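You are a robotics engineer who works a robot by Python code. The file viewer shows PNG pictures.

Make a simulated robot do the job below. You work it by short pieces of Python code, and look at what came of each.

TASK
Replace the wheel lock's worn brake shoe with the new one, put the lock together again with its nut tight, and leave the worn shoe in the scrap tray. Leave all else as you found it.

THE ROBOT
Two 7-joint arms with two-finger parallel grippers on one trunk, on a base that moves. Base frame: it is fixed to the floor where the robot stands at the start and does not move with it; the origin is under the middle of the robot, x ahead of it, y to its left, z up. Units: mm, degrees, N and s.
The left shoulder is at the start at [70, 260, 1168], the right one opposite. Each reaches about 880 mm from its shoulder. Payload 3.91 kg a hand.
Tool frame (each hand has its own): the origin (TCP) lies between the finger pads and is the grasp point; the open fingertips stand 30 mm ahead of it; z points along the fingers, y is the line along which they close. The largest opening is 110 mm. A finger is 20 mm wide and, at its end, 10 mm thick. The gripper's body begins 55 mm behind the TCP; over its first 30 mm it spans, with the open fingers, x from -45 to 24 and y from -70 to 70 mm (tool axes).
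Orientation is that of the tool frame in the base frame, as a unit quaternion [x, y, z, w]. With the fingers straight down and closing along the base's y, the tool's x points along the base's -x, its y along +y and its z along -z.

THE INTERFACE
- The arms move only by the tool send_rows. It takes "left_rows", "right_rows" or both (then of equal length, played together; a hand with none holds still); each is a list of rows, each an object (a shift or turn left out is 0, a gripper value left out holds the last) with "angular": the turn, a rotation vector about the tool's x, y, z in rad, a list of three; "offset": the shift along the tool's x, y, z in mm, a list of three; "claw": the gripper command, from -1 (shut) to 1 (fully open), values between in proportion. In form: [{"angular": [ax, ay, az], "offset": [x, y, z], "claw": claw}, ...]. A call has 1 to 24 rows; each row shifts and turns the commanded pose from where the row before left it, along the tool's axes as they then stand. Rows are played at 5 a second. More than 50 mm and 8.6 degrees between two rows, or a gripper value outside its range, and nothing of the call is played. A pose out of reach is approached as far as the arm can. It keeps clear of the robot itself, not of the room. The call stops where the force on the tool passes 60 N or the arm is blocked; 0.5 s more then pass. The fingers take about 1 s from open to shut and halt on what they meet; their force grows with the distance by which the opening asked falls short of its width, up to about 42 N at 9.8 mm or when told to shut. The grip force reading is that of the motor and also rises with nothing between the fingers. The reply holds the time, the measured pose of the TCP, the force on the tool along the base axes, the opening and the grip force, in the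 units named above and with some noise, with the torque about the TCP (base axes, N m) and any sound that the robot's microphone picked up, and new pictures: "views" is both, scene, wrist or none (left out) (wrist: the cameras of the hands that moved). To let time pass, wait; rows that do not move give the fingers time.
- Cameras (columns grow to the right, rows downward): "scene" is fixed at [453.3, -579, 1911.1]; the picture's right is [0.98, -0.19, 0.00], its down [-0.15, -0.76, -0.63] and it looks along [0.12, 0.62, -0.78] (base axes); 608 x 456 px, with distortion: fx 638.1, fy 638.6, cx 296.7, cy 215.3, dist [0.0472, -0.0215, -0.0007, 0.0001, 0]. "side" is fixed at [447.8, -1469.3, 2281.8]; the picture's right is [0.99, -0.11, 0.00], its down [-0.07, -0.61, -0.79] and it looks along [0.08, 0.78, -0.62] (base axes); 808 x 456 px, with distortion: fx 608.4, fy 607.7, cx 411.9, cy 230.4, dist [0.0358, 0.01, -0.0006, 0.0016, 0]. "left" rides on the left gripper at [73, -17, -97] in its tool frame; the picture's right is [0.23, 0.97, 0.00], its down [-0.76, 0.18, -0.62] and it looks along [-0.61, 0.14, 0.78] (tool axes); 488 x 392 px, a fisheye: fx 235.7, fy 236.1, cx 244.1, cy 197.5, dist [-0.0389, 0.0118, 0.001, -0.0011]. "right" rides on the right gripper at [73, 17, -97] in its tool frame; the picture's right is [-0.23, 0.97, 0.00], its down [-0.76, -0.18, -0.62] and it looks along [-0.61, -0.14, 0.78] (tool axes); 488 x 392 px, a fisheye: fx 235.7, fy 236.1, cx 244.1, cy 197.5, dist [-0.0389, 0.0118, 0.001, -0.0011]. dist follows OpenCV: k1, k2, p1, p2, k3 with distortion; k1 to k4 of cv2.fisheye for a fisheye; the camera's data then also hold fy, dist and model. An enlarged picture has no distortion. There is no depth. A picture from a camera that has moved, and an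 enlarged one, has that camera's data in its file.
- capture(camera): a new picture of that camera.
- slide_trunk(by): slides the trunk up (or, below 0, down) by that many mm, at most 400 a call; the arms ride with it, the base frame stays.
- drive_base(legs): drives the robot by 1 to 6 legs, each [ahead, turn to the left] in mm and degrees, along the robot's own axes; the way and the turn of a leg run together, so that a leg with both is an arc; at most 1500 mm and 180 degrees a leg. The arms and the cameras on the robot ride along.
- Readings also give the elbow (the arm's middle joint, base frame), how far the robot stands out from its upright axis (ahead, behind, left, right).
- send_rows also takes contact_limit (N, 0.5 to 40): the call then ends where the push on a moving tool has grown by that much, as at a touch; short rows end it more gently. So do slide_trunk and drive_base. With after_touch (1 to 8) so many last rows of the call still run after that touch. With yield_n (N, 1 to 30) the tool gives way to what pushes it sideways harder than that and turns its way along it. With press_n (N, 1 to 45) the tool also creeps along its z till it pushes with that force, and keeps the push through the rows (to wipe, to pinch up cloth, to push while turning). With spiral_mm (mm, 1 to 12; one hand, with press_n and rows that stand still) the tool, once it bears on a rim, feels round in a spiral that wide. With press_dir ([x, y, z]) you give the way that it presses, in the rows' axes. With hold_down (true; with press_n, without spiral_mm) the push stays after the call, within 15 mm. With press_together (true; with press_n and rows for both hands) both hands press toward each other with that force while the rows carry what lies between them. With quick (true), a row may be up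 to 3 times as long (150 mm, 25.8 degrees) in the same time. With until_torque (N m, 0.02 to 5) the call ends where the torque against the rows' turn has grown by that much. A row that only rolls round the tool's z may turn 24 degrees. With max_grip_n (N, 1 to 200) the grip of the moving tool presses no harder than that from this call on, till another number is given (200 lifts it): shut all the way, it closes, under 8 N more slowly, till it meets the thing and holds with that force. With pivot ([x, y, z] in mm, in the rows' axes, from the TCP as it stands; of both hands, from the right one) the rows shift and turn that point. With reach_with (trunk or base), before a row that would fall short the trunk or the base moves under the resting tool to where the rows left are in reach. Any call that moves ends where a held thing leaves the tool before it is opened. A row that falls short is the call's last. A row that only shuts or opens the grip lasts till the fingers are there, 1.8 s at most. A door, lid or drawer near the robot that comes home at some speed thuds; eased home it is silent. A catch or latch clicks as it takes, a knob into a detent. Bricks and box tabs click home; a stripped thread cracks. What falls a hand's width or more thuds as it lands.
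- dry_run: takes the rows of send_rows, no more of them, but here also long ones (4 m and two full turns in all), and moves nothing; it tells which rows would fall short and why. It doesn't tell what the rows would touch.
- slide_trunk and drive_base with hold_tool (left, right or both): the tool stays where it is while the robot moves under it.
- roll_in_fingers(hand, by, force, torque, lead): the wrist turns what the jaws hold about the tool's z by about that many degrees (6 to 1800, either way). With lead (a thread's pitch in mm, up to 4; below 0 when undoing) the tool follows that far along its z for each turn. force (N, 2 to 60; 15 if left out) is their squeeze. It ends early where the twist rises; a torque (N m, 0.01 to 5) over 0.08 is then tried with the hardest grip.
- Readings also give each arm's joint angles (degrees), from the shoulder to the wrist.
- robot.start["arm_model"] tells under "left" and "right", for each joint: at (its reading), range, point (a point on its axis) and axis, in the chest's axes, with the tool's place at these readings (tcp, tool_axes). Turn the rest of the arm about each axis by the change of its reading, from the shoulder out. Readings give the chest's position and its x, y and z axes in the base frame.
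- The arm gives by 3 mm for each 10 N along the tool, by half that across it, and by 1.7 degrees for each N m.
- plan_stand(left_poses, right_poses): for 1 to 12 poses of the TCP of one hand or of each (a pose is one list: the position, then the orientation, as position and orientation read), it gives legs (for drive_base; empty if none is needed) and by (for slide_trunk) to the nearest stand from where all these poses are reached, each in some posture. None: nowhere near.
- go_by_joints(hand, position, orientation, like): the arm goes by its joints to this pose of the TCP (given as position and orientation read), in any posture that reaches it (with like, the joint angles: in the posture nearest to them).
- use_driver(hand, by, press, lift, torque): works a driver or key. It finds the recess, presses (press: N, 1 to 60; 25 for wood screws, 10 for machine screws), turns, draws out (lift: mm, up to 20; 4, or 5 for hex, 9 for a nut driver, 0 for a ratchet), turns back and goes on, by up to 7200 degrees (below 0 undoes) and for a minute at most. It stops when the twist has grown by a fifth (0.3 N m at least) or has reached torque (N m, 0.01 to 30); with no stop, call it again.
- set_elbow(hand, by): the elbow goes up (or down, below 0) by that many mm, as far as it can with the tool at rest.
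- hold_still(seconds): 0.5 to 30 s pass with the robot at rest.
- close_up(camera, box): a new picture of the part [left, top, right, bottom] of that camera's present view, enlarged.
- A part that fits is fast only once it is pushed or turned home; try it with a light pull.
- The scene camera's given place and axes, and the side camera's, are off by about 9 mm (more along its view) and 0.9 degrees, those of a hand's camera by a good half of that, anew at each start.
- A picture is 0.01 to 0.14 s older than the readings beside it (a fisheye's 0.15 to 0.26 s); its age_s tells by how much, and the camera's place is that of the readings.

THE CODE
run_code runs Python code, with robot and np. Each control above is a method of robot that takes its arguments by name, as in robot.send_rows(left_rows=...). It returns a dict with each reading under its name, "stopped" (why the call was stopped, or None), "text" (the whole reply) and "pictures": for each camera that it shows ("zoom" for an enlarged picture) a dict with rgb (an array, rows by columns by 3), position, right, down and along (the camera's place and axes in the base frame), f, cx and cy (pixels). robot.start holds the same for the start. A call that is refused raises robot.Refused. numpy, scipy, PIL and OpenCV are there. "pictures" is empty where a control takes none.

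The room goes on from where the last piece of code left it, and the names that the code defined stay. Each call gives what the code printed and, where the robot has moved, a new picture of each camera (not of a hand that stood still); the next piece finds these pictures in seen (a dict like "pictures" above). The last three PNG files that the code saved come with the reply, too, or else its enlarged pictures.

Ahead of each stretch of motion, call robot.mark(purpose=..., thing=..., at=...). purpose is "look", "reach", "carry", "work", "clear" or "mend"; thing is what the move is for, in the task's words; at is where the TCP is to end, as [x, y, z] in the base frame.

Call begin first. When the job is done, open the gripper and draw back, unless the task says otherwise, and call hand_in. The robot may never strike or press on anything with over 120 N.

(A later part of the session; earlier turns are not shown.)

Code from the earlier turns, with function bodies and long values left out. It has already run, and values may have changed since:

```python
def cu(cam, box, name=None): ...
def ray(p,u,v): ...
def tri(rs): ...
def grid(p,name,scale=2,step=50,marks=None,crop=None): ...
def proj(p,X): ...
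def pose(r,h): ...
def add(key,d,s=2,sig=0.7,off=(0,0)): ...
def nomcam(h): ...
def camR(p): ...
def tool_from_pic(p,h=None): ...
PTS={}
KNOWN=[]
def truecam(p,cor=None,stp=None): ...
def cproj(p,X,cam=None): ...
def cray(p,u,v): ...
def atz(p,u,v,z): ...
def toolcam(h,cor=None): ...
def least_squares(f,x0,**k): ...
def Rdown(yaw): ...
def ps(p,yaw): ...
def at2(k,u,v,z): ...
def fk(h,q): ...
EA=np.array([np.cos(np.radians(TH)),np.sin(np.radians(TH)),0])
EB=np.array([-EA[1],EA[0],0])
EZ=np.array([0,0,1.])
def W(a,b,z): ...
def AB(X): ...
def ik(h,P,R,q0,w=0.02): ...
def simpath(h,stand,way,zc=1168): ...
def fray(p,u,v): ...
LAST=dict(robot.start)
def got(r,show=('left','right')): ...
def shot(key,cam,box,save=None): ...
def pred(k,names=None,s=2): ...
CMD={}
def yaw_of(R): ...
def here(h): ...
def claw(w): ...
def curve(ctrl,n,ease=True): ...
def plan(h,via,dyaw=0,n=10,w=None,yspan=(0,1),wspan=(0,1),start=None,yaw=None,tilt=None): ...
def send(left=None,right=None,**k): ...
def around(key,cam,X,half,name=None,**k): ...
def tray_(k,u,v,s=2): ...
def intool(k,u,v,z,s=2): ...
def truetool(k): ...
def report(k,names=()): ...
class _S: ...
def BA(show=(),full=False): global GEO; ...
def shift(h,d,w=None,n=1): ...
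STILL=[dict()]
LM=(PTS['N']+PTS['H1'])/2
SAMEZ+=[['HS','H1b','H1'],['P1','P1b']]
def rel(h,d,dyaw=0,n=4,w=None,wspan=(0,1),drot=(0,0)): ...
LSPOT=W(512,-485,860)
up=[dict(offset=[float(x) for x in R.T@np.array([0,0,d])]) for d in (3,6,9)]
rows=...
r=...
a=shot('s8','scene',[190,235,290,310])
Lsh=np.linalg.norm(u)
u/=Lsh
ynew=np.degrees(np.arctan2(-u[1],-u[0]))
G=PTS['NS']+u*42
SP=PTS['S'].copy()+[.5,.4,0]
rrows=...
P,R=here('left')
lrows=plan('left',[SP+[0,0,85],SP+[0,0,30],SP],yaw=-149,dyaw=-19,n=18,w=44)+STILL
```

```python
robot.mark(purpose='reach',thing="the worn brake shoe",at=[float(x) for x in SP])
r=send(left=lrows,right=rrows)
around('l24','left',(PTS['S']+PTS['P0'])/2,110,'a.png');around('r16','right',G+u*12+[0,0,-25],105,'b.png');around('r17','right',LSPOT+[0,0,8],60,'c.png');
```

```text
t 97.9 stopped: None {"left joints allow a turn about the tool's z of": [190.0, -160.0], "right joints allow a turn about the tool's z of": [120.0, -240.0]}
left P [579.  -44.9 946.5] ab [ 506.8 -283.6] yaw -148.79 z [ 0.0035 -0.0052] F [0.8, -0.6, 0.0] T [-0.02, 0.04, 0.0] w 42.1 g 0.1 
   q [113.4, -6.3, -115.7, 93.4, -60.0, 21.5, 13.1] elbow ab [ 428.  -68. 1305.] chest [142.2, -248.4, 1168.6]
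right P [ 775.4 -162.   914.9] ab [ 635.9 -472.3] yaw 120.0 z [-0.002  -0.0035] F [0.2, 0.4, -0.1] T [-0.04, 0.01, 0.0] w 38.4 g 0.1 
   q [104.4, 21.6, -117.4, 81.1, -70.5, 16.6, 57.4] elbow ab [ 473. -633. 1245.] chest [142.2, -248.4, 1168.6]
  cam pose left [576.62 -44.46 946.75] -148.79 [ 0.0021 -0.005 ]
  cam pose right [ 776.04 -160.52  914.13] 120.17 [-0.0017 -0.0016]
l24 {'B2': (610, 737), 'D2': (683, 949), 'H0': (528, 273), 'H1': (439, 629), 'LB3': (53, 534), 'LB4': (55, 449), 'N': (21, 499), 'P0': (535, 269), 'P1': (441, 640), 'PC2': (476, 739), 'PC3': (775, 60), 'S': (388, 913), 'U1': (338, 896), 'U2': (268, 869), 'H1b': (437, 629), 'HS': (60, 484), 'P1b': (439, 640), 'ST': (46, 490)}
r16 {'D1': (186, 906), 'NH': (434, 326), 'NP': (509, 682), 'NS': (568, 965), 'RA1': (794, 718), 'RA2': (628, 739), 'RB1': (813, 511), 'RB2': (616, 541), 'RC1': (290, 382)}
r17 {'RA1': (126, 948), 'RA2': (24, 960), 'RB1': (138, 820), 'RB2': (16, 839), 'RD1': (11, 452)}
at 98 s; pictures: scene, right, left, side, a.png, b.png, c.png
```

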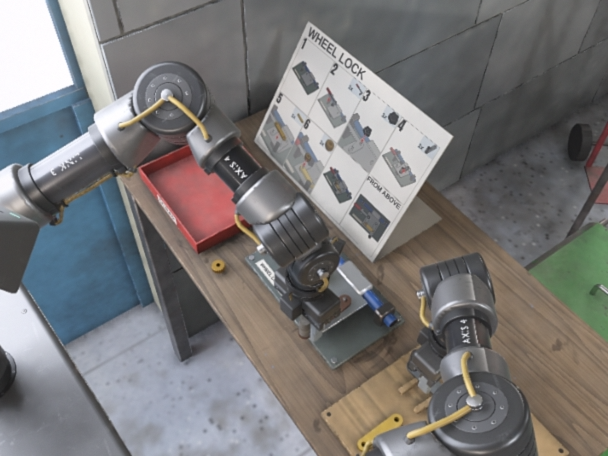

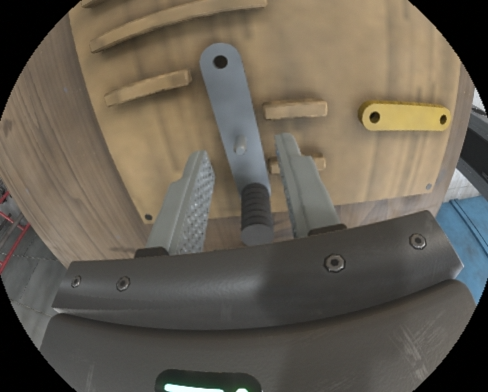

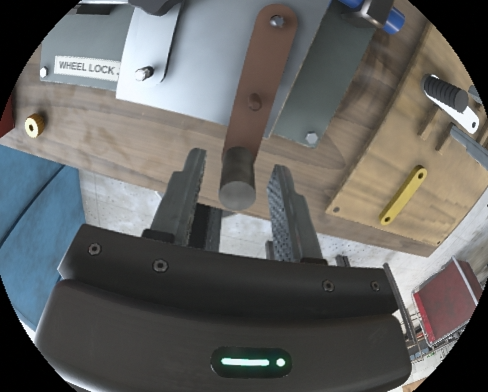

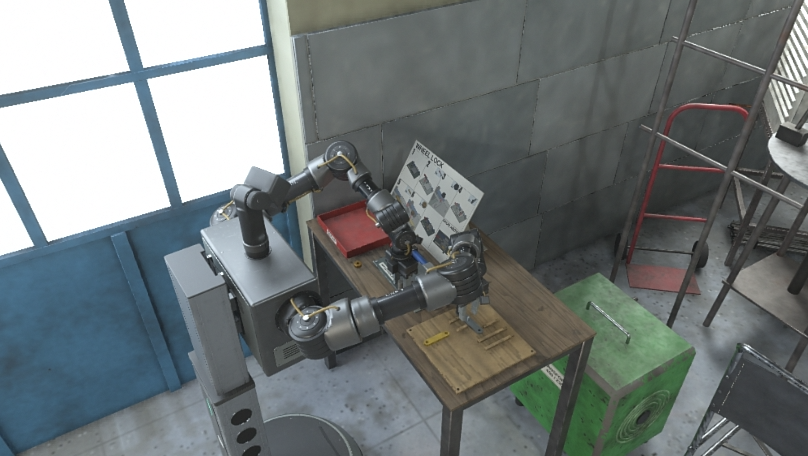

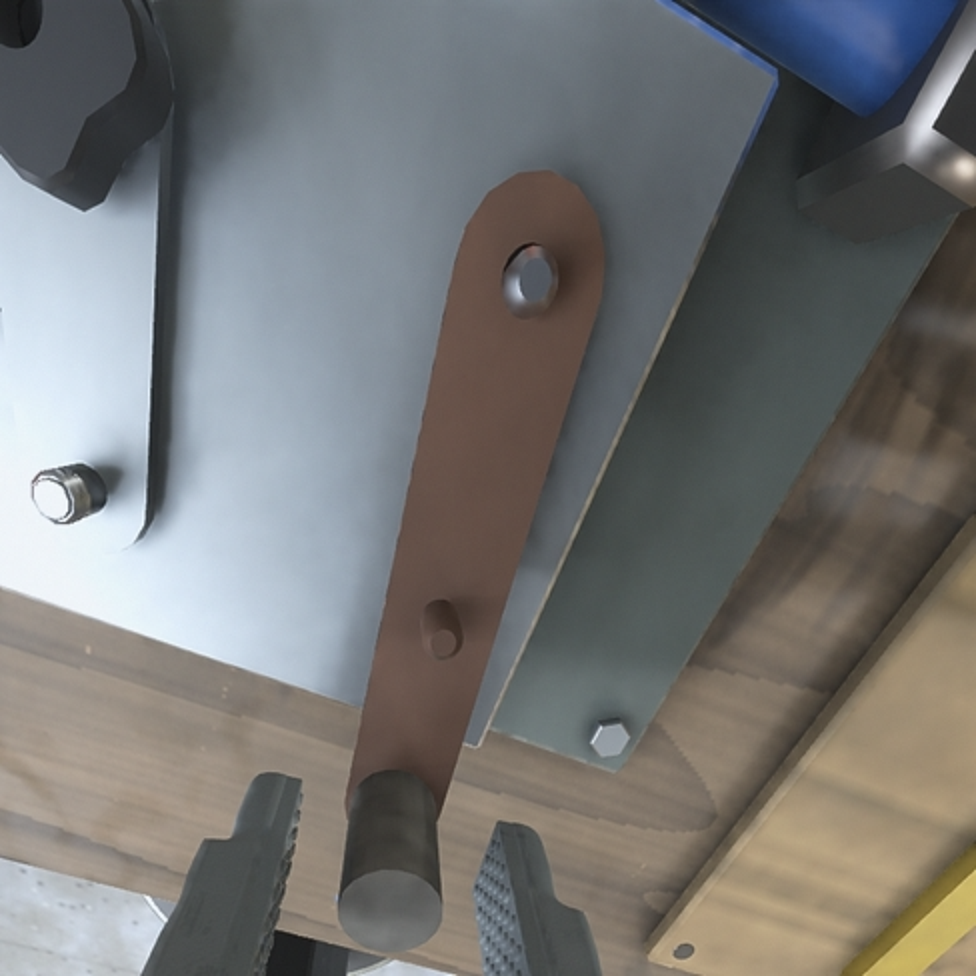

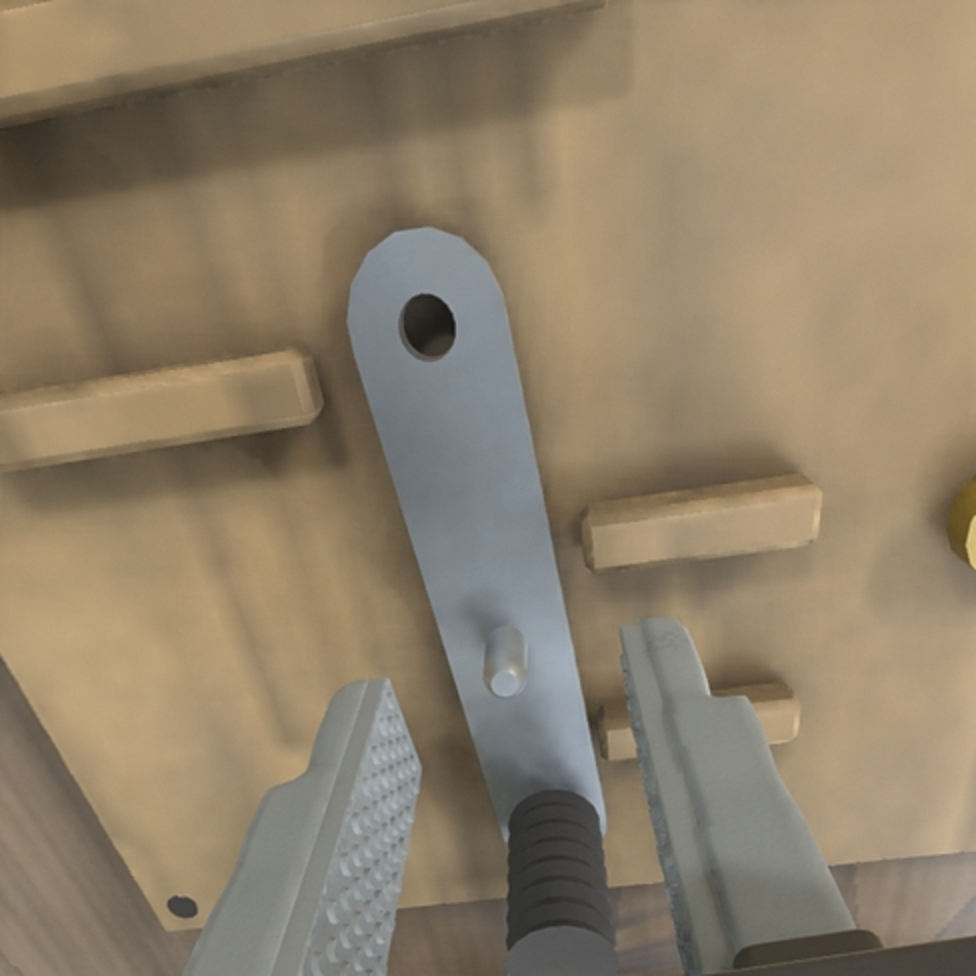

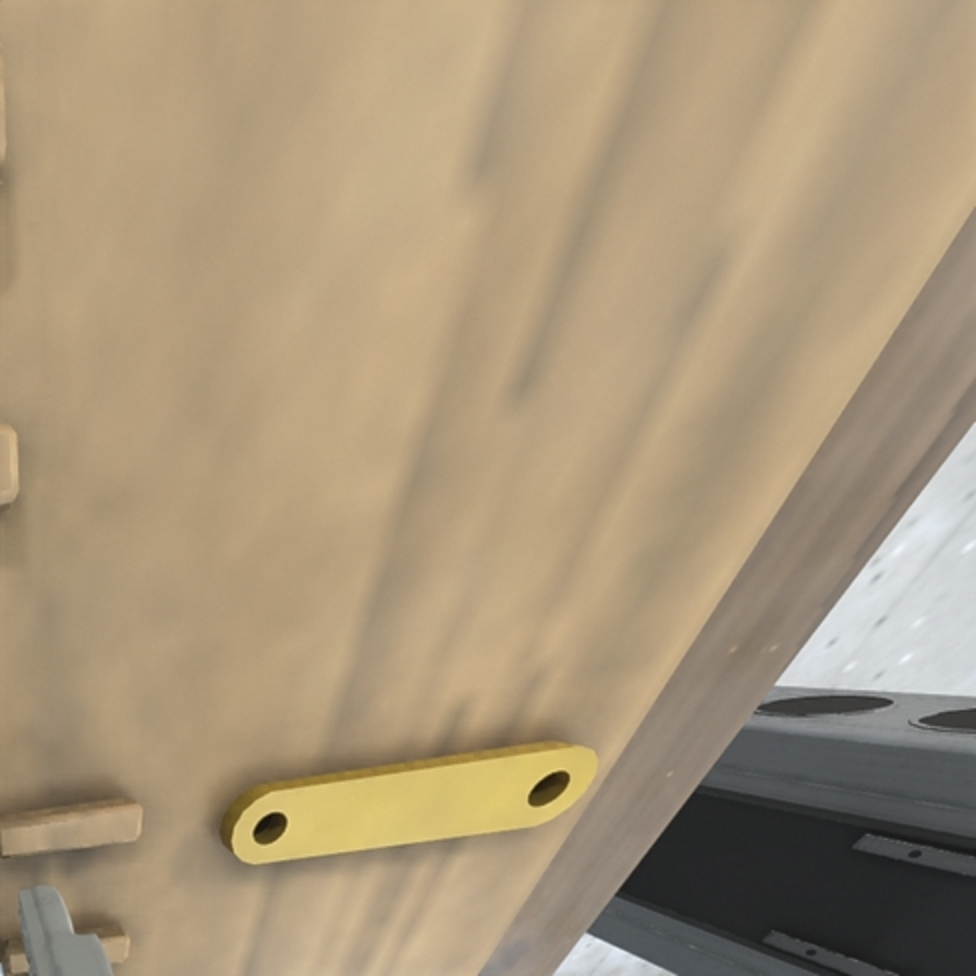

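```python
add('l24',dict(B2=(610,739),D2=(684,951),P0=(535,279),ST=(51,498)))
add('r16',dict(D1=(182,907),NH=(427.5,327),NP=(505,682)))
add('r17',dict(LA=(270,828),LBb=(549,789)))
add('r15',dict(LA=(412,257.5,3),LBb=(548.5,755,3)))
PTS['LA']=LSPOT+35*EA+8*EZ; PTS['LBb']=LSPOT-35*EA+8*EZ; SAMEZ.append(['LA','LBb'])
BA(['ST','P0','NS','NP','NH','D2','LA','LBb'])
report('r16',['NH','NP','NS']); report('l24',['S'])
print('post',intool('l24',390,910,3.5))
P,R=truetool('r16'); zr=P[2]-870
print('rails',[intool('r16',*uv,zr+1).round(1) for uv in [(596,574),(812,545),(605,714),(788,694)]])
print('bar',[intool('r16',*uv,P[2]-866).round(1) for uv in [(362,380),(478,745),(519,375),(590,735)]])
```

```text
left [ 3.4 -2.8 -4.7] [-0.13  0.15 -0.09] sd [0.2 0.4 0.6] [0.09 0.08 0.06]
right [ 0.9  2.7 10.6] [-0.32 -0.08 -0.29] sd [0.2 0.4 0.5] [0.1  0.09 0.06]
geo [ 9.8  55.9  29.93] cost 81.6 642
ST [584.8  42.3 915.8] [0.3 0.3 0.7]
P0 [659.2   5.2 908.7] [0.3 0.3 0.7]
NS [ 754.4 -124.   907.9] [0.5 0.4 0.8]
NP [ 777.7 -162.6  881.2] [0.5 0.5 0.8]
NH [ 803.4 -208.   865.8] [0.6 0.5 0.8]
D2 [ 591.3 -180.3  860.4] [0.4 0.4 0.7]
LA [ 698.7 -210.9  867.2] [1.5 0.6 2.7]
LBb [ 635.  -241.   867.2] [2.7 0.7 2.7]
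('left', 0) [0.56 0.05 0.1 ] [-0.01 -0.06  0.03]
('left', 1) [-0.06  0.65  0.17] [-0.01 -0.11  0.01]
('left', 2) [ 1.25 -0.14 -0.01] [-0.14 -0.   -0.11]
('left', 3) [-0.28 -0.86  2.33] [-0.15 -0.08 -0.05]
('left', 4) [ 0.02 -0.7  -1.27] [-0.05 -0.   -0.01]
('left', 6) [ 0.48 -0.33  0.48] [-0.03 -0.07 -0.03]
('left', 7) [ 0.33 -0.34  0.25] [-0.04 -0.02 -0.03]
('left', 10) [-0.87  1.01  0.46] [0.07 0.04 0.66]
('left', 14) [0.55 0.74 0.25] [ 0.03 -0.02 -0.04]
('right', 0) [-0.25 -0.32 -0.24] [-0.08  0.02  0.  ]
('right', 1) [-0.06  0.41 -0.64] [ 0.07  0.11 -0.11]
('right', 10) [-1.2  -0.29  1.66] [-0.15  0.13  0.39]
('right', 11) [ 0.75 -0.04 -0.73] [-0.05 -0.02 -0.14]
('right', 13) [ 0.08 -0.31 -0.3 ] [-0.01 -0.02  0.02]
('right', 14) [-0.5  -0.25  0.01] [-0.04  0.05  0.  ]
true tool [ 775.46 -160.83  914.11] 120.17 [-0.0026 -0.0023] minus read [-0.58 -0.31 -0.02]
   NH in tool [54.77 -0.61 48.37] base diff [ 27.93 -47.15 -48.34]
   NP in tool [ 2.62 -1.16 32.89] base diff [  2.23  -1.75 -32.9 ]
   NS in tool [-42.46  -0.29   6.2 ] base diff [-21.1   36.84  -6.23]
true tool [577.16 -43.62 946.95] -148.83 [ 0.0024 -0.0044] minus read [0.54 0.84 0.2 ]
   S in tool [-2.06  0.21  3.84] base diff [-1.65 -1.26 -3.84]
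post [-0.23552749 -0.07560256  3.5       ]
rails [array([13.4, 17.8, 45.1]), array([10.1, 54.8, 45.1]), array([-14.7,  15. ,  45.1]), array([-18.3,  50.4,  45.1])]
bar [array([ 50.5, -12.6,  48.1]), array([-17.8, -12.1,  48.1]), array([45.6, 11.3, 48.1]), array([-20.7,  11.2,  48.1])]
at 98 s; pictures: none, as the robot has not moved
```

```python
P,R=here('right')
rrows=rel('right',R@np.array([-1,-.6,22.7]),n=4,w=35)
lrows=[dict(claw=claw(w)) for w in (34,26,19,13)]
r=send(left=lrows,right=rrows,contact_limit=8)
around('r18','right',G+u*12+[0,0,-25],112,'b.png');around('l25','left',(PTS['S']+PTS['P0'])/2,110,'a.png');
```

```text
right max step 7.0 0.0
t 99.3 stopped: None {"left joints allow a turn about the tool's z of": [190.0, -160.0], "right joints allow a turn about the tool's z of": [120.0, -240.0]}
left P [579.  -42.5 946.2] ab [ 507.8 -281.4] yaw -148.79 z [ 0.0011 -0.0039] F [0.1, -0.1, -0.2] T [0.02, 0.01, 0.03] w 19.8 g 27.4 
   q [113.3, -6.4, -115.8, 93.3, -60.1, 21.5, 13.0] elbow ab [ 428.  -68. 1305.] chest [142.1, -248.2, 1168.6]
right P [ 775.9 -159.3  892. ] ab [ 637.5 -470.1] yaw 120.0 z [-0.002  -0.0035] F [-0.3, -0.1, -0.3] T [0.02, 0.02, -0.03] w 35.1 g 0.1 
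   q [101.9, 21.3, -117.6, 80.2, -69.1, 15.0, 57.2] elbow ab [ 475. -628. 1230.] chest [142.1, -248.2, 1168.6]
  cam pose left [577.18 -43.49 946.22] -148.7 [ 0.0029 -0.0033]
  cam pose right [ 775.78 -159.3   891.26] 120.13 [-0.0017 -0.0025]
r18 {'D1': (171, 892), 'NH': (421, 292), 'NP': (507, 679), 'RA1': (813, 710), 'RA2': (634, 731), 'RB1': (841, 494), 'RB2': (624, 527), 'RC1': (260, 355)}
l25 {'B2': (611, 737), 'D2': (684, 948), 'H0': (531, 279), 'H1': (441, 631), 'LB3': (56, 535), 'LB4': (58, 451), 'N': (25, 503), 'P0': (538, 275), 'P1': (443, 642), 'PC2': (477, 740), 'PC3': (777, 69), 'S': (390, 914), 'U1': (339, 895), 'U2': (269, 868), 'H1b': (440, 632), 'HS': (64, 487), 'P1b': (441, 643), 'ST': (51, 493)}
at 99 s; pictures: scene, right, left, side, b.png, a.png
```

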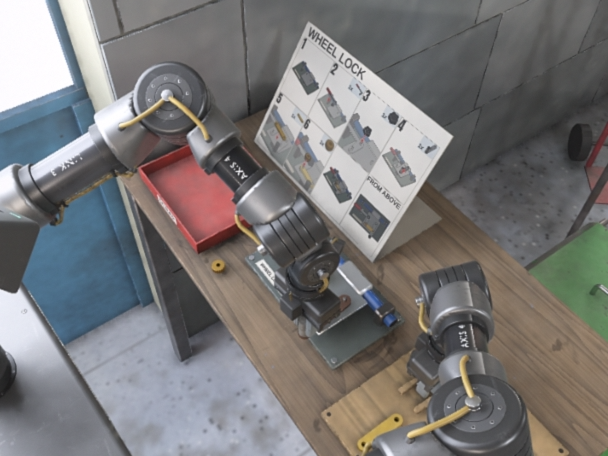

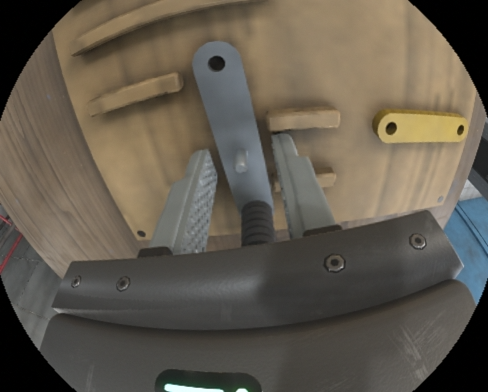

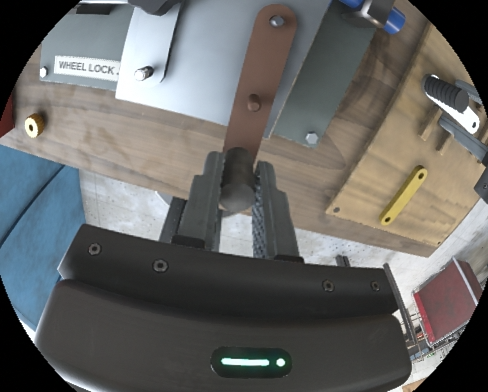

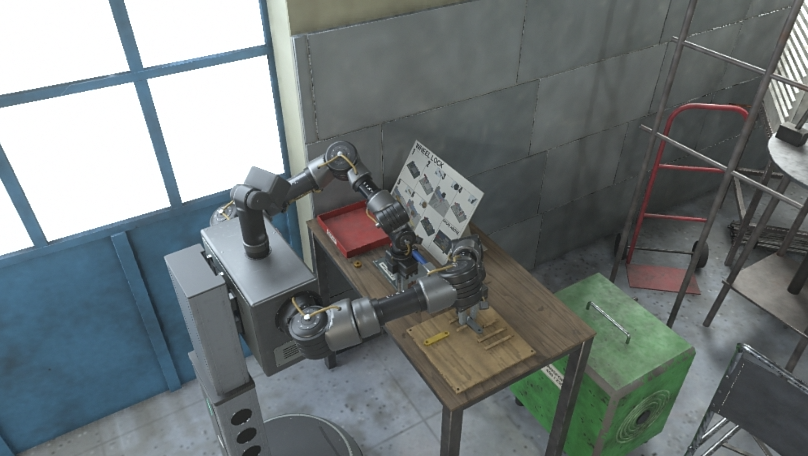

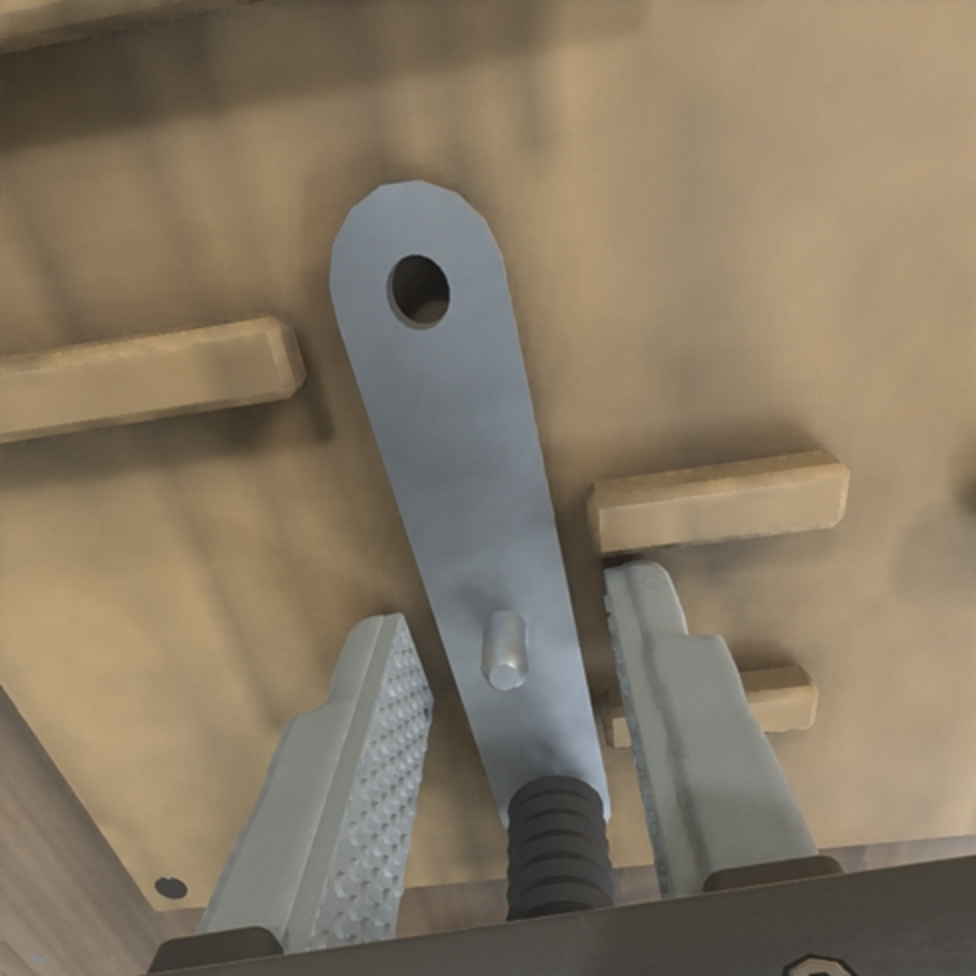

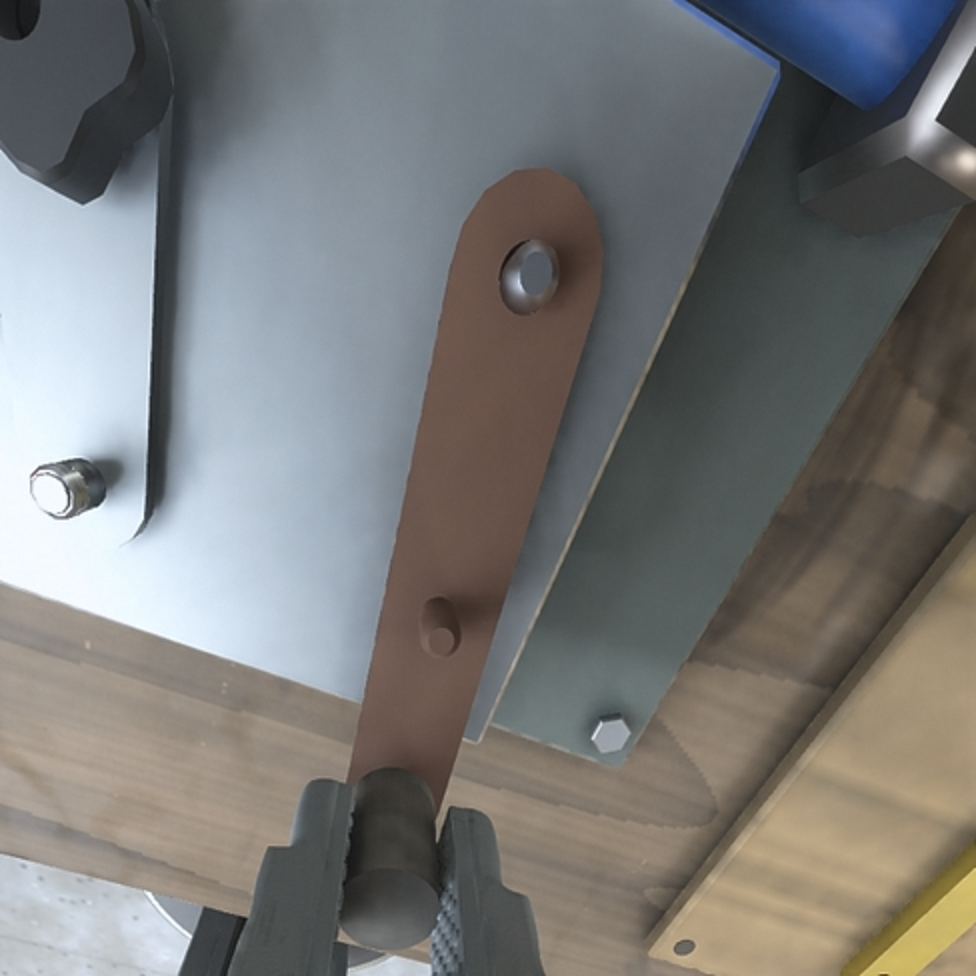

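```python
TSP=W(503,56,853)
robot.mark(purpose='carry',thing="the worn brake shoe",at=[float(x) for x in TSP+[0,0,51]])
P,R=here('left')
up=[dict(offset=[float(x) for x in R.T@np.array([0,0,d])],claw=-1) for d in (2,5,9)]
lrows=up+plan('left',[P+[0,0,65],W(503,-180,1010),TSP+[0,0,150],TSP+[0,0,59]],yaw=-152,dyaw=-3,n=17,start=(P+[0,0,16],R))
rrows=[dict(claw=claw(26)),dict(claw=claw(20)),dict(claw=-1)]+[dict()]*17
print(np.array([AB(x) for x in curve([P+[0,0,16],P+[0,0,65],W(503,-180,1010),TSP+[0,0,150],TSP+[0,0,59]],17)[0]]).round().tolist())
d=robot.dry_run(left_rows=lrows,right_rows=rrows)['text'];print(d)
if d.startswith('every'):
    r=send(left=lrows,right=rrows)
around('r19','right',G+u*12+[0,0,-25],112,'b.png');around('l26','left',TSP+45*EA+[0,0,15],140,'a.png');
```

```text
left max step 32.2 0.2
[[506.0, -281.0, 975.0], [506.0, -275.0, 991.0], [505.0, -260.0, 1005.0], [505.0, -237.0, 1011.0], [504.0, -209.0, 1010.0], [503.0, -180.0, 1010.0], [503.0, -149.0, 1009.0], [503.0, -117.0, 1008.0], [503.0, -85.0, 1007.0], [503.0, -53.0, 1006.0], [503.0, -22.0, 1002.0], [503.0, 6.0, 994.0], [503.0, 29.0, 979.0], [503.0, 44.0, 961.0], [503.0, 52.0, 941.0], [503.0, 55.0, 924.0], [503.0, 56.0, 912.0]]
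every row is in reach
t 103.7 stopped: None {"left joints allow a turn about the tool's z of": [150.0, -200.0], "right joints allow a turn about the tool's z of": [120.0, -240.0]}
left P [433.6 262.  913.8] ab [503.5  56. ] yaw -151.87 z [-0.001   0.0039] F [0.0, 0.5, -1.7] T [0.0, 0.02, -0.01] w 19.8 g 42.1 
   q [112.3, 39.4, -124.6, 109.7, -65.9, 9.3, -23.2] elbow ab [ 356.  218. 1269.] chest [142.3, -248.1, 1168.3]
right P [ 776.2 -159.3  891.9] ab [ 637.8 -470.2] yaw 120.16 z [-0.0007  0.0027] F [-1.3, -0.1, 0.1] T [-0.01, 0.02, 0.01] w 23.0 g 41.8 
   q [101.9, 21.6, -117.4, 80.6, -68.8, 14.6, 57.4] elbow ab [ 477. -630. 1227.] chest [142.3, -248.1, 1168.3]
  cam pose left [432.25 261.51 913.59] -151.82 [-0.0007  0.005 ]
  cam pose right [ 777.12 -159.03  892.12] 120.05 [-0.0014  0.0041]
r19 {'D1': (169, 890), 'NH': (421, 296), 'NP': (504, 680), 'RA1': (807, 711), 'RA2': (630, 731), 'RB1': (837, 497), 'RB2': (621, 529), 'RC1': (261, 359)}
l26 {'B1': (753, 750), 'LB1': (778, 757), 'LB2': (815, 717), 'LB3': (973, 815), 'T1': (490, 896), 'U1': (923, 953), 'U2': (892, 942), 'NT': (611, 860)}
at 104 s; pictures: scene, right, left, side, b.png, a.png
```

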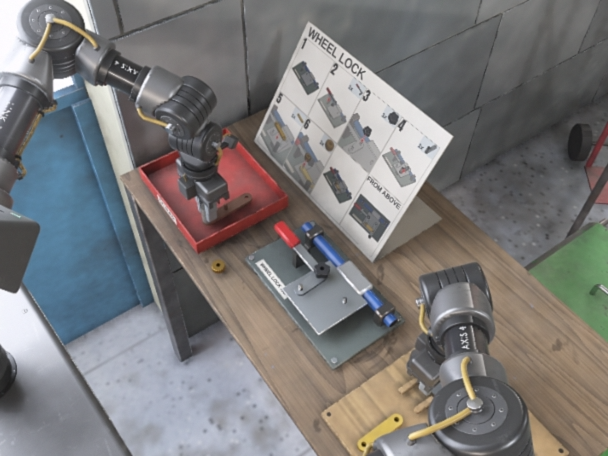

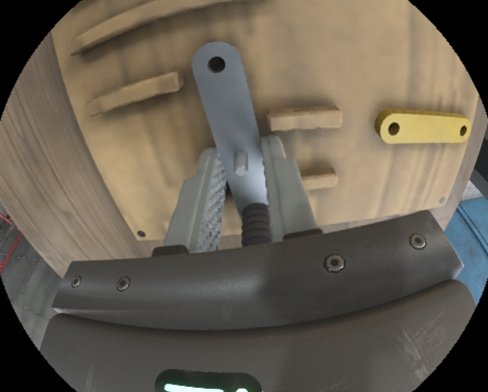

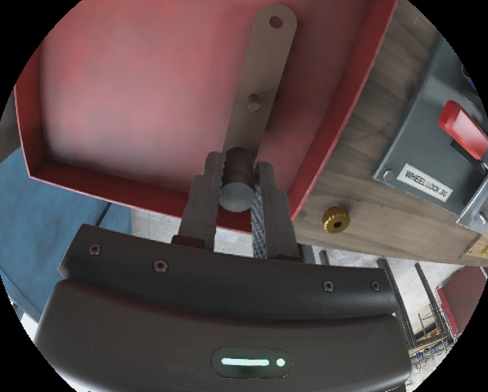

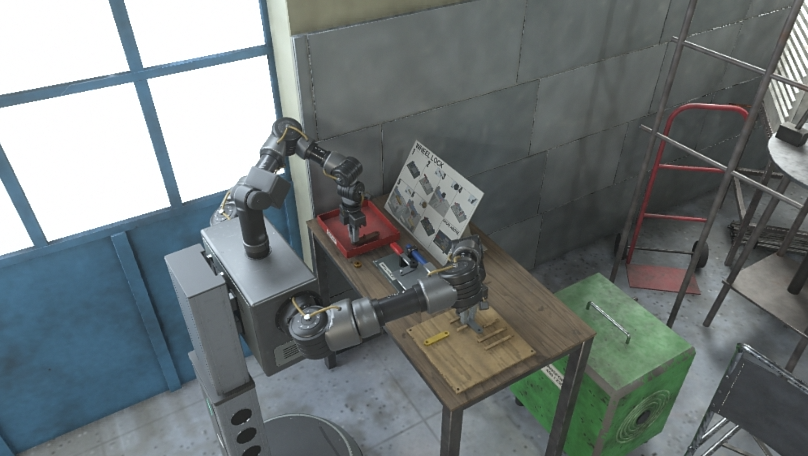

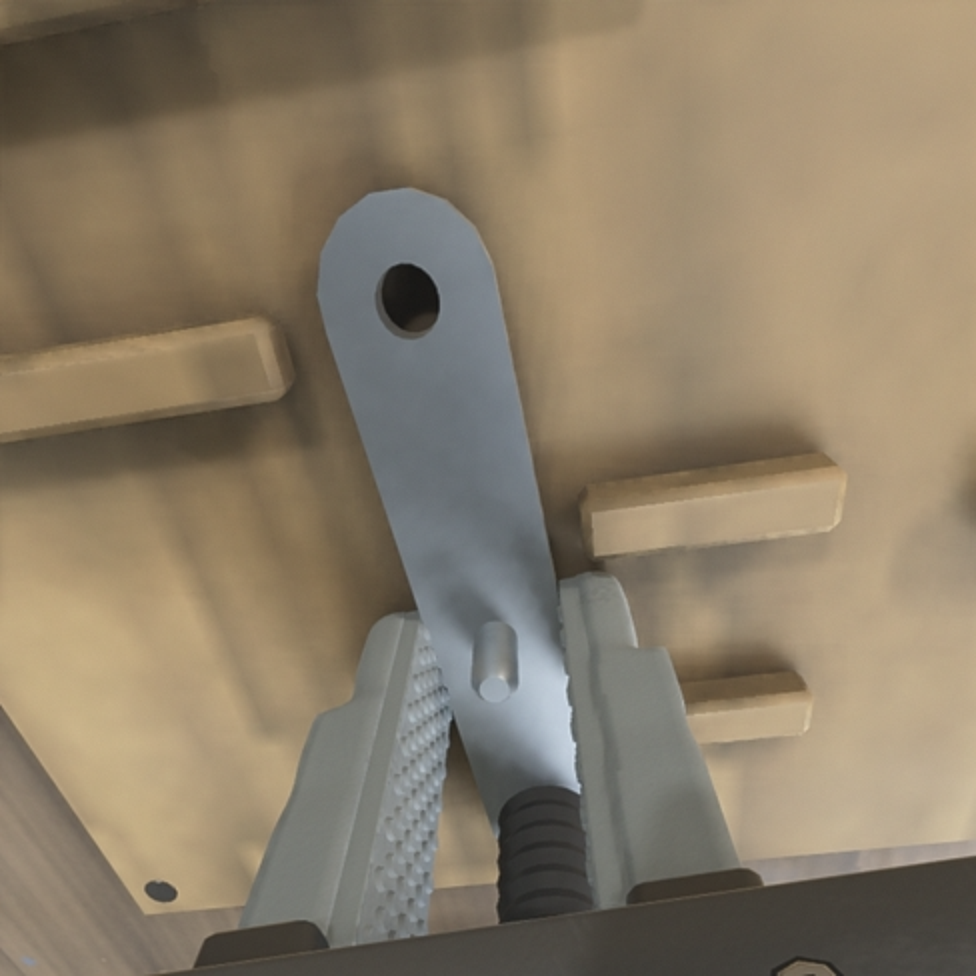

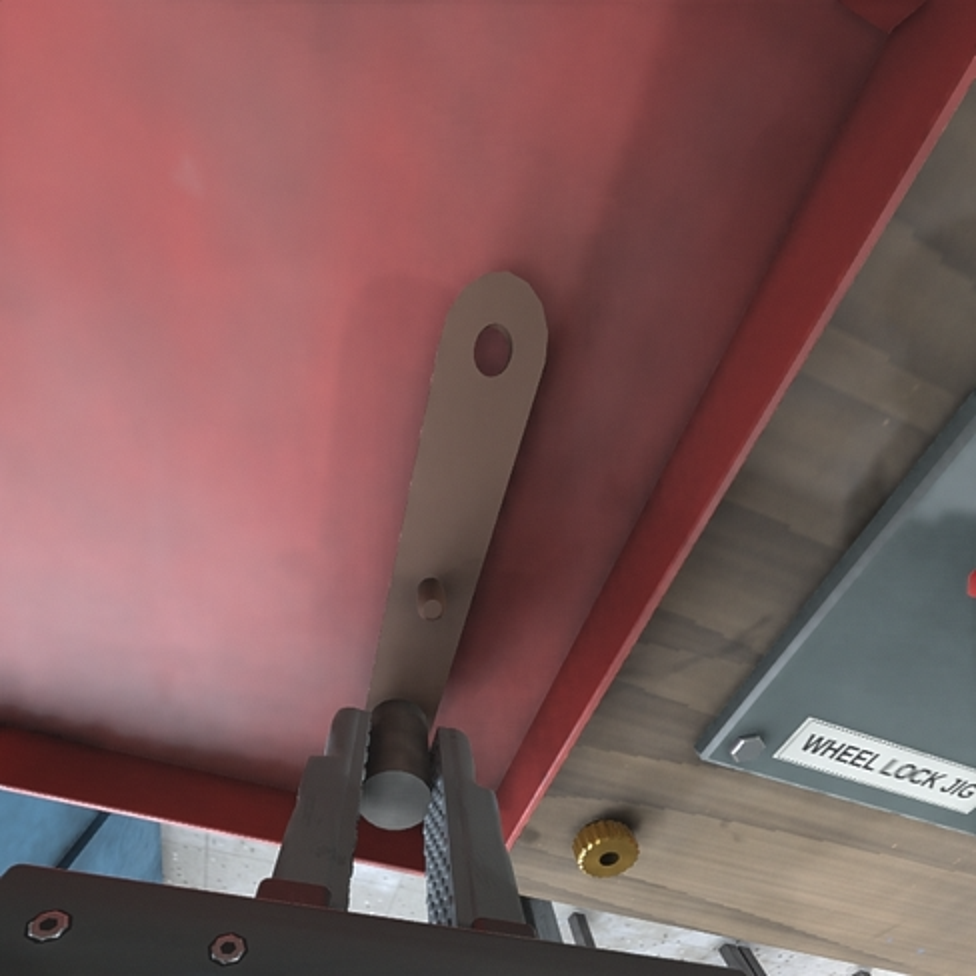

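```python
r=send(left=shift('left',[0,0,-16],n=5),contact_limit=3)
add('r18',dict(D1=(171,888),NH=(418.5,292),NP=(503,676)))
add('r19',dict(D1=(161,891)))
BA(['ST','P0','H0','P1','NS','NP','NH'])
report('r18',['NH','NP','NS'])
for z in (25,25.7,26.5):
    a,b=intool('r19',408,301,z),intool('r19',494,688,z-15.4); print(z,a.round(2),b.round(2),np.linalg.norm((a-b)[:2]))
a=shot('s9','scene',[275,258,380,342]); grid(a,'a.png',step=0); pred('s9')
```

```text
t 105.1 stopped: stopped in row 5 (left hand): the force on the tool changed by as much as was asked; the commanded pose now lies on the row's line, as far along as the tool got {"left joints allow a turn about the tool's z of": [150.0, -200.0], 'stopped in row 5 (left hand)': "the force on the tool changed by as much as was asked; the commanded pose now lies on the row's line, as far along as the tool got"}
left P [433.8 261.9 904.8] ab [503.6  55.8] yaw -151.87 z [-0.001   0.0039] F [0.2, -0.3, -1.4] T [-0.01, 0.05, 0.02] w 19.8 g 42.1 
   q [111.1, 39.3, -124.6, 109.3, -65.5, 8.5, -23.3] elbow ab [ 356.  219. 1259.] chest [142.3, -247.8, 1168.2]
  cam pose left [433.56 261.36 904.83] -151.91 [-0.0019  0.0056]
left [ 3.3 -2.8 -4.7] [-0.13  0.17 -0.1 ] sd [0.2 0.4 0.6] [0.09 0.08 0.06]
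right [ 0.9  2.7 10.6] [-0.33 -0.07 -0.3 ] sd [0.2 0.4 0.5] [0.1  0.09 0.06]
geo [ 9.8  55.92 29.93] cost 84.1 662
ST [584.9  42.4 915.7] [0.3 0.3 0.7]
P0 [659.4   5.3 908.7] [0.3 0.3 0.7]
H0 [659.4   5.4 902.5] [0.4 0.4 0.9]
P1 [614.3 -21.1 916.5] [0.3 0.3 0.7]
NS [ 754.7 -123.9  907.8] [0.4 0.4 0.8]
NP [ 778.1 -162.5  881. ] [0.4 0.4 0.7]
NH [ 803.8 -207.9  865.7] [0.5 0.4 0.8]
('left', 0) [0.54 0.06 0.12] [-0.01 -0.06  0.04]
('left', 1) [-0.04  0.63  0.18] [-0.01 -0.12  0.01]
('left', 2) [ 1.31 -0.07 -0.02] [-0.14 -0.02 -0.11]
('left', 3) [-0.2  -0.8   2.32] [-0.15 -0.09 -0.05]
('left', 4) [ 0.11 -0.64 -1.29] [-0.05 -0.01 -0.01]
('left', 6) [ 0.56 -0.25  0.45] [-0.03 -0.07 -0.02]
('left', 7) [ 0.41 -0.28  0.22] [-0.03 -0.02 -0.03]
('left', 10) [-0.86  1.07  0.45] [0.07 0.04 0.66]
('left', 14) [0.67 0.78 0.24] [ 0.04 -0.03 -0.04]
('right', 0) [-0.25 -0.37 -0.23] [-0.08  0.02 -0.  ]
('right', 1) [ 0.01  0.35 -0.63] [ 0.07  0.1  -0.11]
('right', 10) [-1.1  -0.22  1.64] [-0.14  0.12  0.39]
('right', 11) [ 0.86  0.03 -0.77] [-0.04 -0.02 -0.13]
('right', 13) [ 0.19 -0.29 -0.45] [-0.01 -0.03  0.02]
('right', 14) [-0.17 -0.19 -0.07] [-0.04  0.04 -0.  ]
('right', 15) [-0.09 -0.23  0.87] [ 0.03 -0.01 -0.  ]
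('right', 16) [-1.05 -0.13 -0.5 ] [-0.03  0.05  0.05]
true tool [ 775.71 -159.48  892.16] 120.13 [-0.0015 -0.0019] minus read [-0.07 -0.18  0.9 ]
   NH in tool [55.95 -0.01 26.56] base diff [ 28.05 -48.44 -26.51]
   NP in tool [ 3.79 -0.59 11.13] base diff [  2.39  -3.01 -11.13]
   NS in tool [-41.32   0.38 -15.67] base diff [-21.05  35.57  15.63]
25 [55.56  0.08 25.  ] [ 3.11 -0.47  9.6 ] 52.44782746249884
25.7 [55.5  -0.01 25.7 ] [ 2.68 -0.58 10.3 ] 52.824561446573504
26.5 [55.44 -0.12 26.5 ] [ 2.19 -0.72 11.1 ] 53.25511963275877
s9 {'G4': (1101, 49), 'H0': (795, 452), 'H1': (566, 608), 'K': (549, 112), 'LB3': (139, 446), 'LB4': (223, 395), 'N': (318, 260), 'P0': (798, 434), 'P1': (567, 587), 'PC1': (114, 331), 'PC2': (513, 822), 'PC3': (1038, 486), 'S': (364, 668), 'H1b': (563, 608), 'HS': (317, 309), 'P1b': (565, 586), 'ST': (318, 290)}
at 105 s; pictures: scene, left, side, a.png
```

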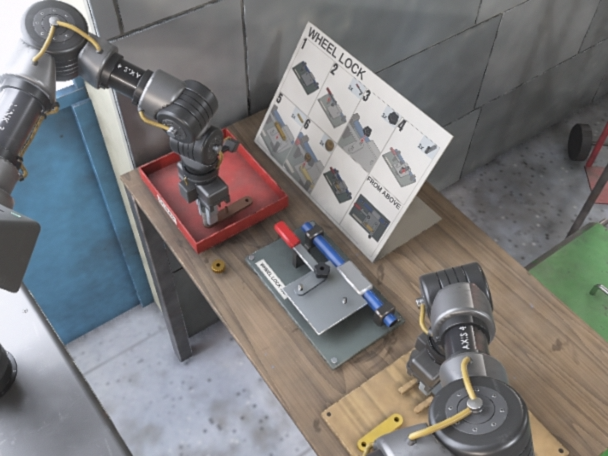

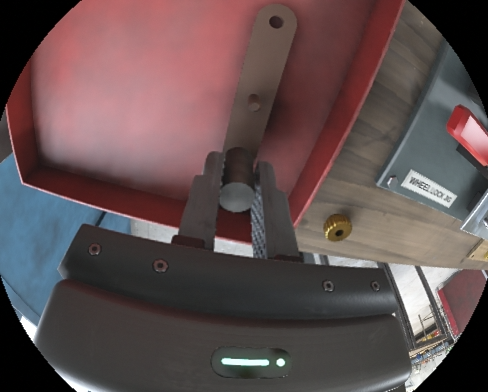

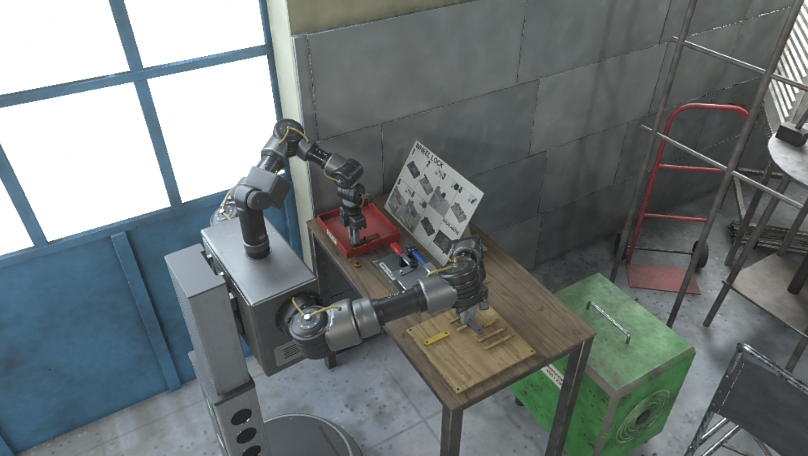

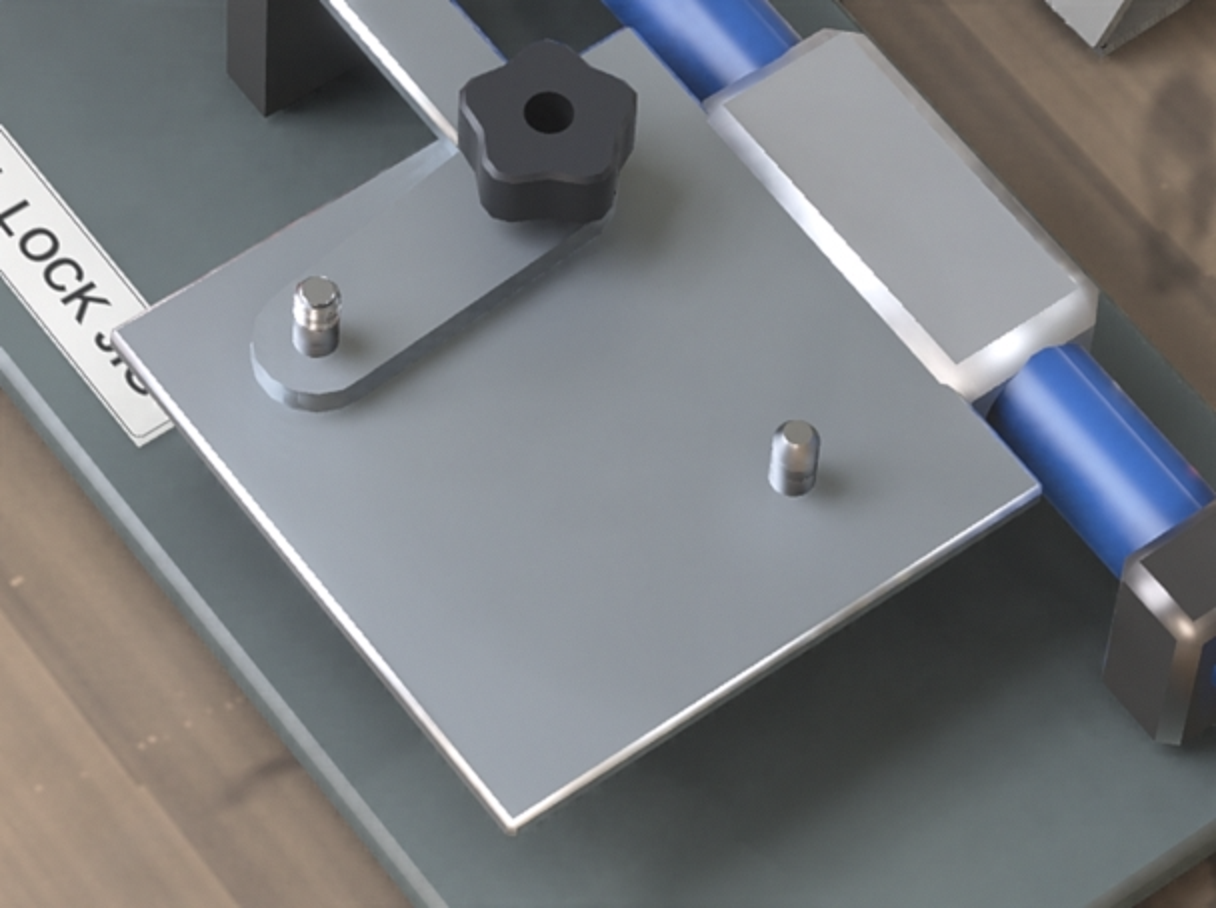

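```python
HT=np.array([55.5,0,25.5]); PT=np.array([3.2,-.5,10.1])
ysh=-149.15; Rs=Rdown(ysh); SH=PTS['P0']-Rs@HT; SH[2]=926.8; print(SH)
robot.mark(purpose='carry',thing="the new brake shoe",at=[float(x) for x in SH])
P,R=here('right')
up=[dict(offset=[float(x) for x in R.T@np.array([0,0,d])]) for d in (5,10)]
via=[P+[0,0,90],SH+[0,0,85],SH+[0,0,18.5]]
rrows=up+plan('right',via,yaw=ysh,dyaw=90,n=17,yspan=(.08,.88),start=(P+[0,0,15],R))+STILL*2
print(np.array([AB(x) for x in curve([P+[0,0,15]]+via,17)[0]]).round().tolist())
P,R=here('left'); CMD['left'][2]=42; NT=PTS['NT'].copy()
via=[P+[0,0,45],P+[0,0,75]-15*EB,NT+[0,0,120],NT+[0,0,38]]
lrows=[dict(claw=claw(42))]*3+plan('left',via,yaw=-105,dyaw=47,n=16,yspan=(.3,1))+STILL*2
print(np.array([AB(x) for x in curve([P]+via,16)[0]]).round().tolist())
d=robot.dry_run(left_rows=lrows,right_rows=rrows)['text'];print(d)
```

```text
[611.7460907  -23.16889546 926.8       ]
right max step 22.4 7.5
[[639.0, -470.0, 915.0], [638.0, -468.0, 927.0], [636.0, -464.0, 941.0], [632.0, -456.0, 956.0], [626.0, -444.0, 969.0], [619.0, -428.0, 980.0], [610.0, -410.0, 988.0], [601.0, -391.0, 993.0], [591.0, -371.0, 997.0], [581.0, -352.0, 999.0], [572.0, -332.0, 999.0], [563.0, -314.0, 996.0], [556.0, -298.0, 989.0], [550.0, -287.0, 978.0], [547.0, -280.0, 965.0], [546.0, -278.0, 954.0], [546.0, -278.0, 945.0]]
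left max step 18.7 4.7
[[503.0, 55.0, 912.0], [503.0, 55.0, 922.0], [503.0, 54.0, 935.0], [503.0, 52.0, 949.0], [503.0, 48.0, 965.0], [500.0, 35.0, 975.0], [493.0, 19.0, 980.0], [486.0, 2.0, 982.0], [478.0, -16.0, 983.0], [472.0, -31.0, 976.0], [467.0, -41.0, 963.0], [464.0, -47.0, 948.0], [463.0, -50.0, 934.0], [462.0, -51.0, 922.0], [462.0, -52.0, 911.0], [462.0, -52.0, 904.0]]
every row is in reach
at 105 s; pictures: scene, side
```

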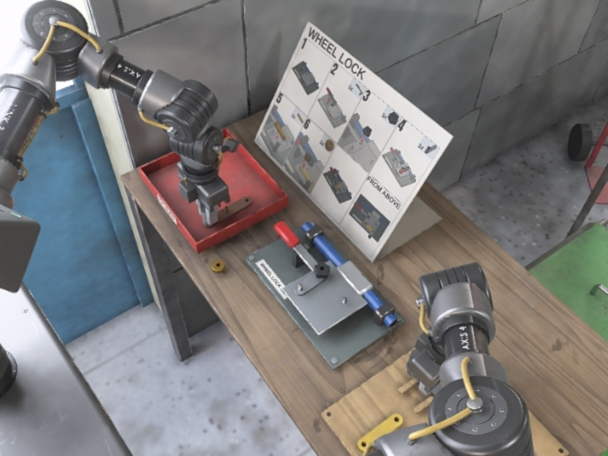

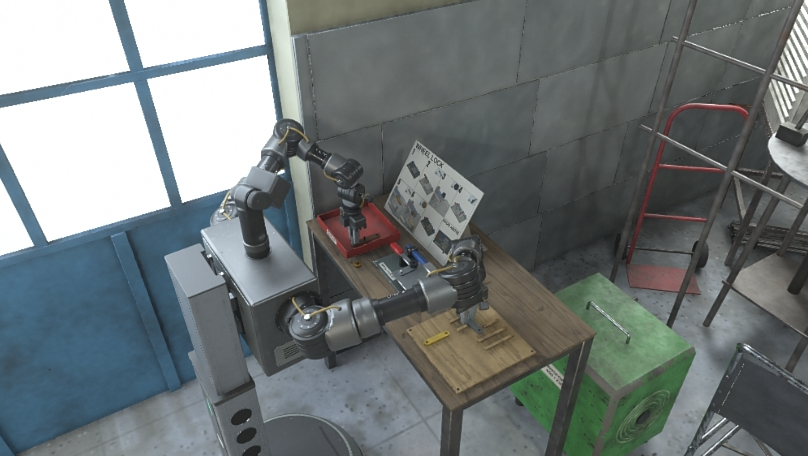

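```python
r=send(left=lrows,right=rrows)
around('r20','right',PTS['P0'],42,'a.png');around('r21','right',(PTS['P0']+PTS['P1'])/2+15*EB,125,'b.png');around('l27','left',NT+20*EA,85,'c.png');
```

```text
t 109.5 stopped: None {'left_mean force': [0.1, -0.17, 0.06], 'right_mean force': [-0.02, -0.1, -0.97], "left joints allow a turn about the tool's z of": [220.0, -120.0], "right joints allow a turn about the tool's z of": [180.0, -180.0]}
left P [441.1 145.7 903.2] ab [461.5 -52.8] yaw -104.79 z [-0.0044 -0.0009] F [0.5, -0.5, -0.6] T [-0.01, 0.02, 0.03] w 41.6 g 0.1 
   q [107.2, 28.8, -116.2, 120.3, -67.4, 4.5, 45.6] elbow ab [ 400.  159. 1258.] chest [142.5, -247.3, 1169.9]
right P [609.  -25.3 943.7] ab [ 542.2 -278.4] yaw -149.26 z [ 0.0005 -0.0019] F [-0.3, -0.2, -0.6] T [-0.01, -0.06, -0.01] w 23.0 g 42.2 
   q [111.7, 0.1, -117.2, 91.6, -62.3, 21.0, -0.9] elbow ab [ 467. -493. 1296.] chest [142.5, -247.3, 1169.9]
  cam pose left [440.59 146.62 904.45] -105.03 [-0.0041  0.0008]
  cam pose right [608.35 -24.53 943.7 ] -149.27 [-0.0013 -0.0004]
r20 {'H0': (541, 574), 'P0': (533, 582)}
r21 {'B1': (419, 744), 'B2': (921, 687), 'B4': (40, 320), 'H0': (742, 530), 'H1': (783, 702), 'K': (485, 574), 'LB1': (448, 740), 'LB2': (423, 711), 'LB3': (621, 720), 'LB4': (606, 688), 'N': (583, 745), 'P0': (740, 532), 'P1': (782, 711), 'PC1': (588, 759), 'PC2': (836, 732), 'PC3': (815, 350), 'S': (812, 853), 'T1': (378, 879), 'T4': (68, 907), 'U1': (817, 815), 'U2': (777, 816), 'NT': (461, 833), 'H1b': (782, 703), 'HS': (600, 722), 'P1b': (782, 711), 'ST': (594, 731)}
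l27 {'B1': (808, 542), 'LB1': (815, 615), 'LB2': (942, 565), 'NT': (322, 613)}
at 109 s; pictures: scene, right, left, side, a.png, b.png, c.png
```

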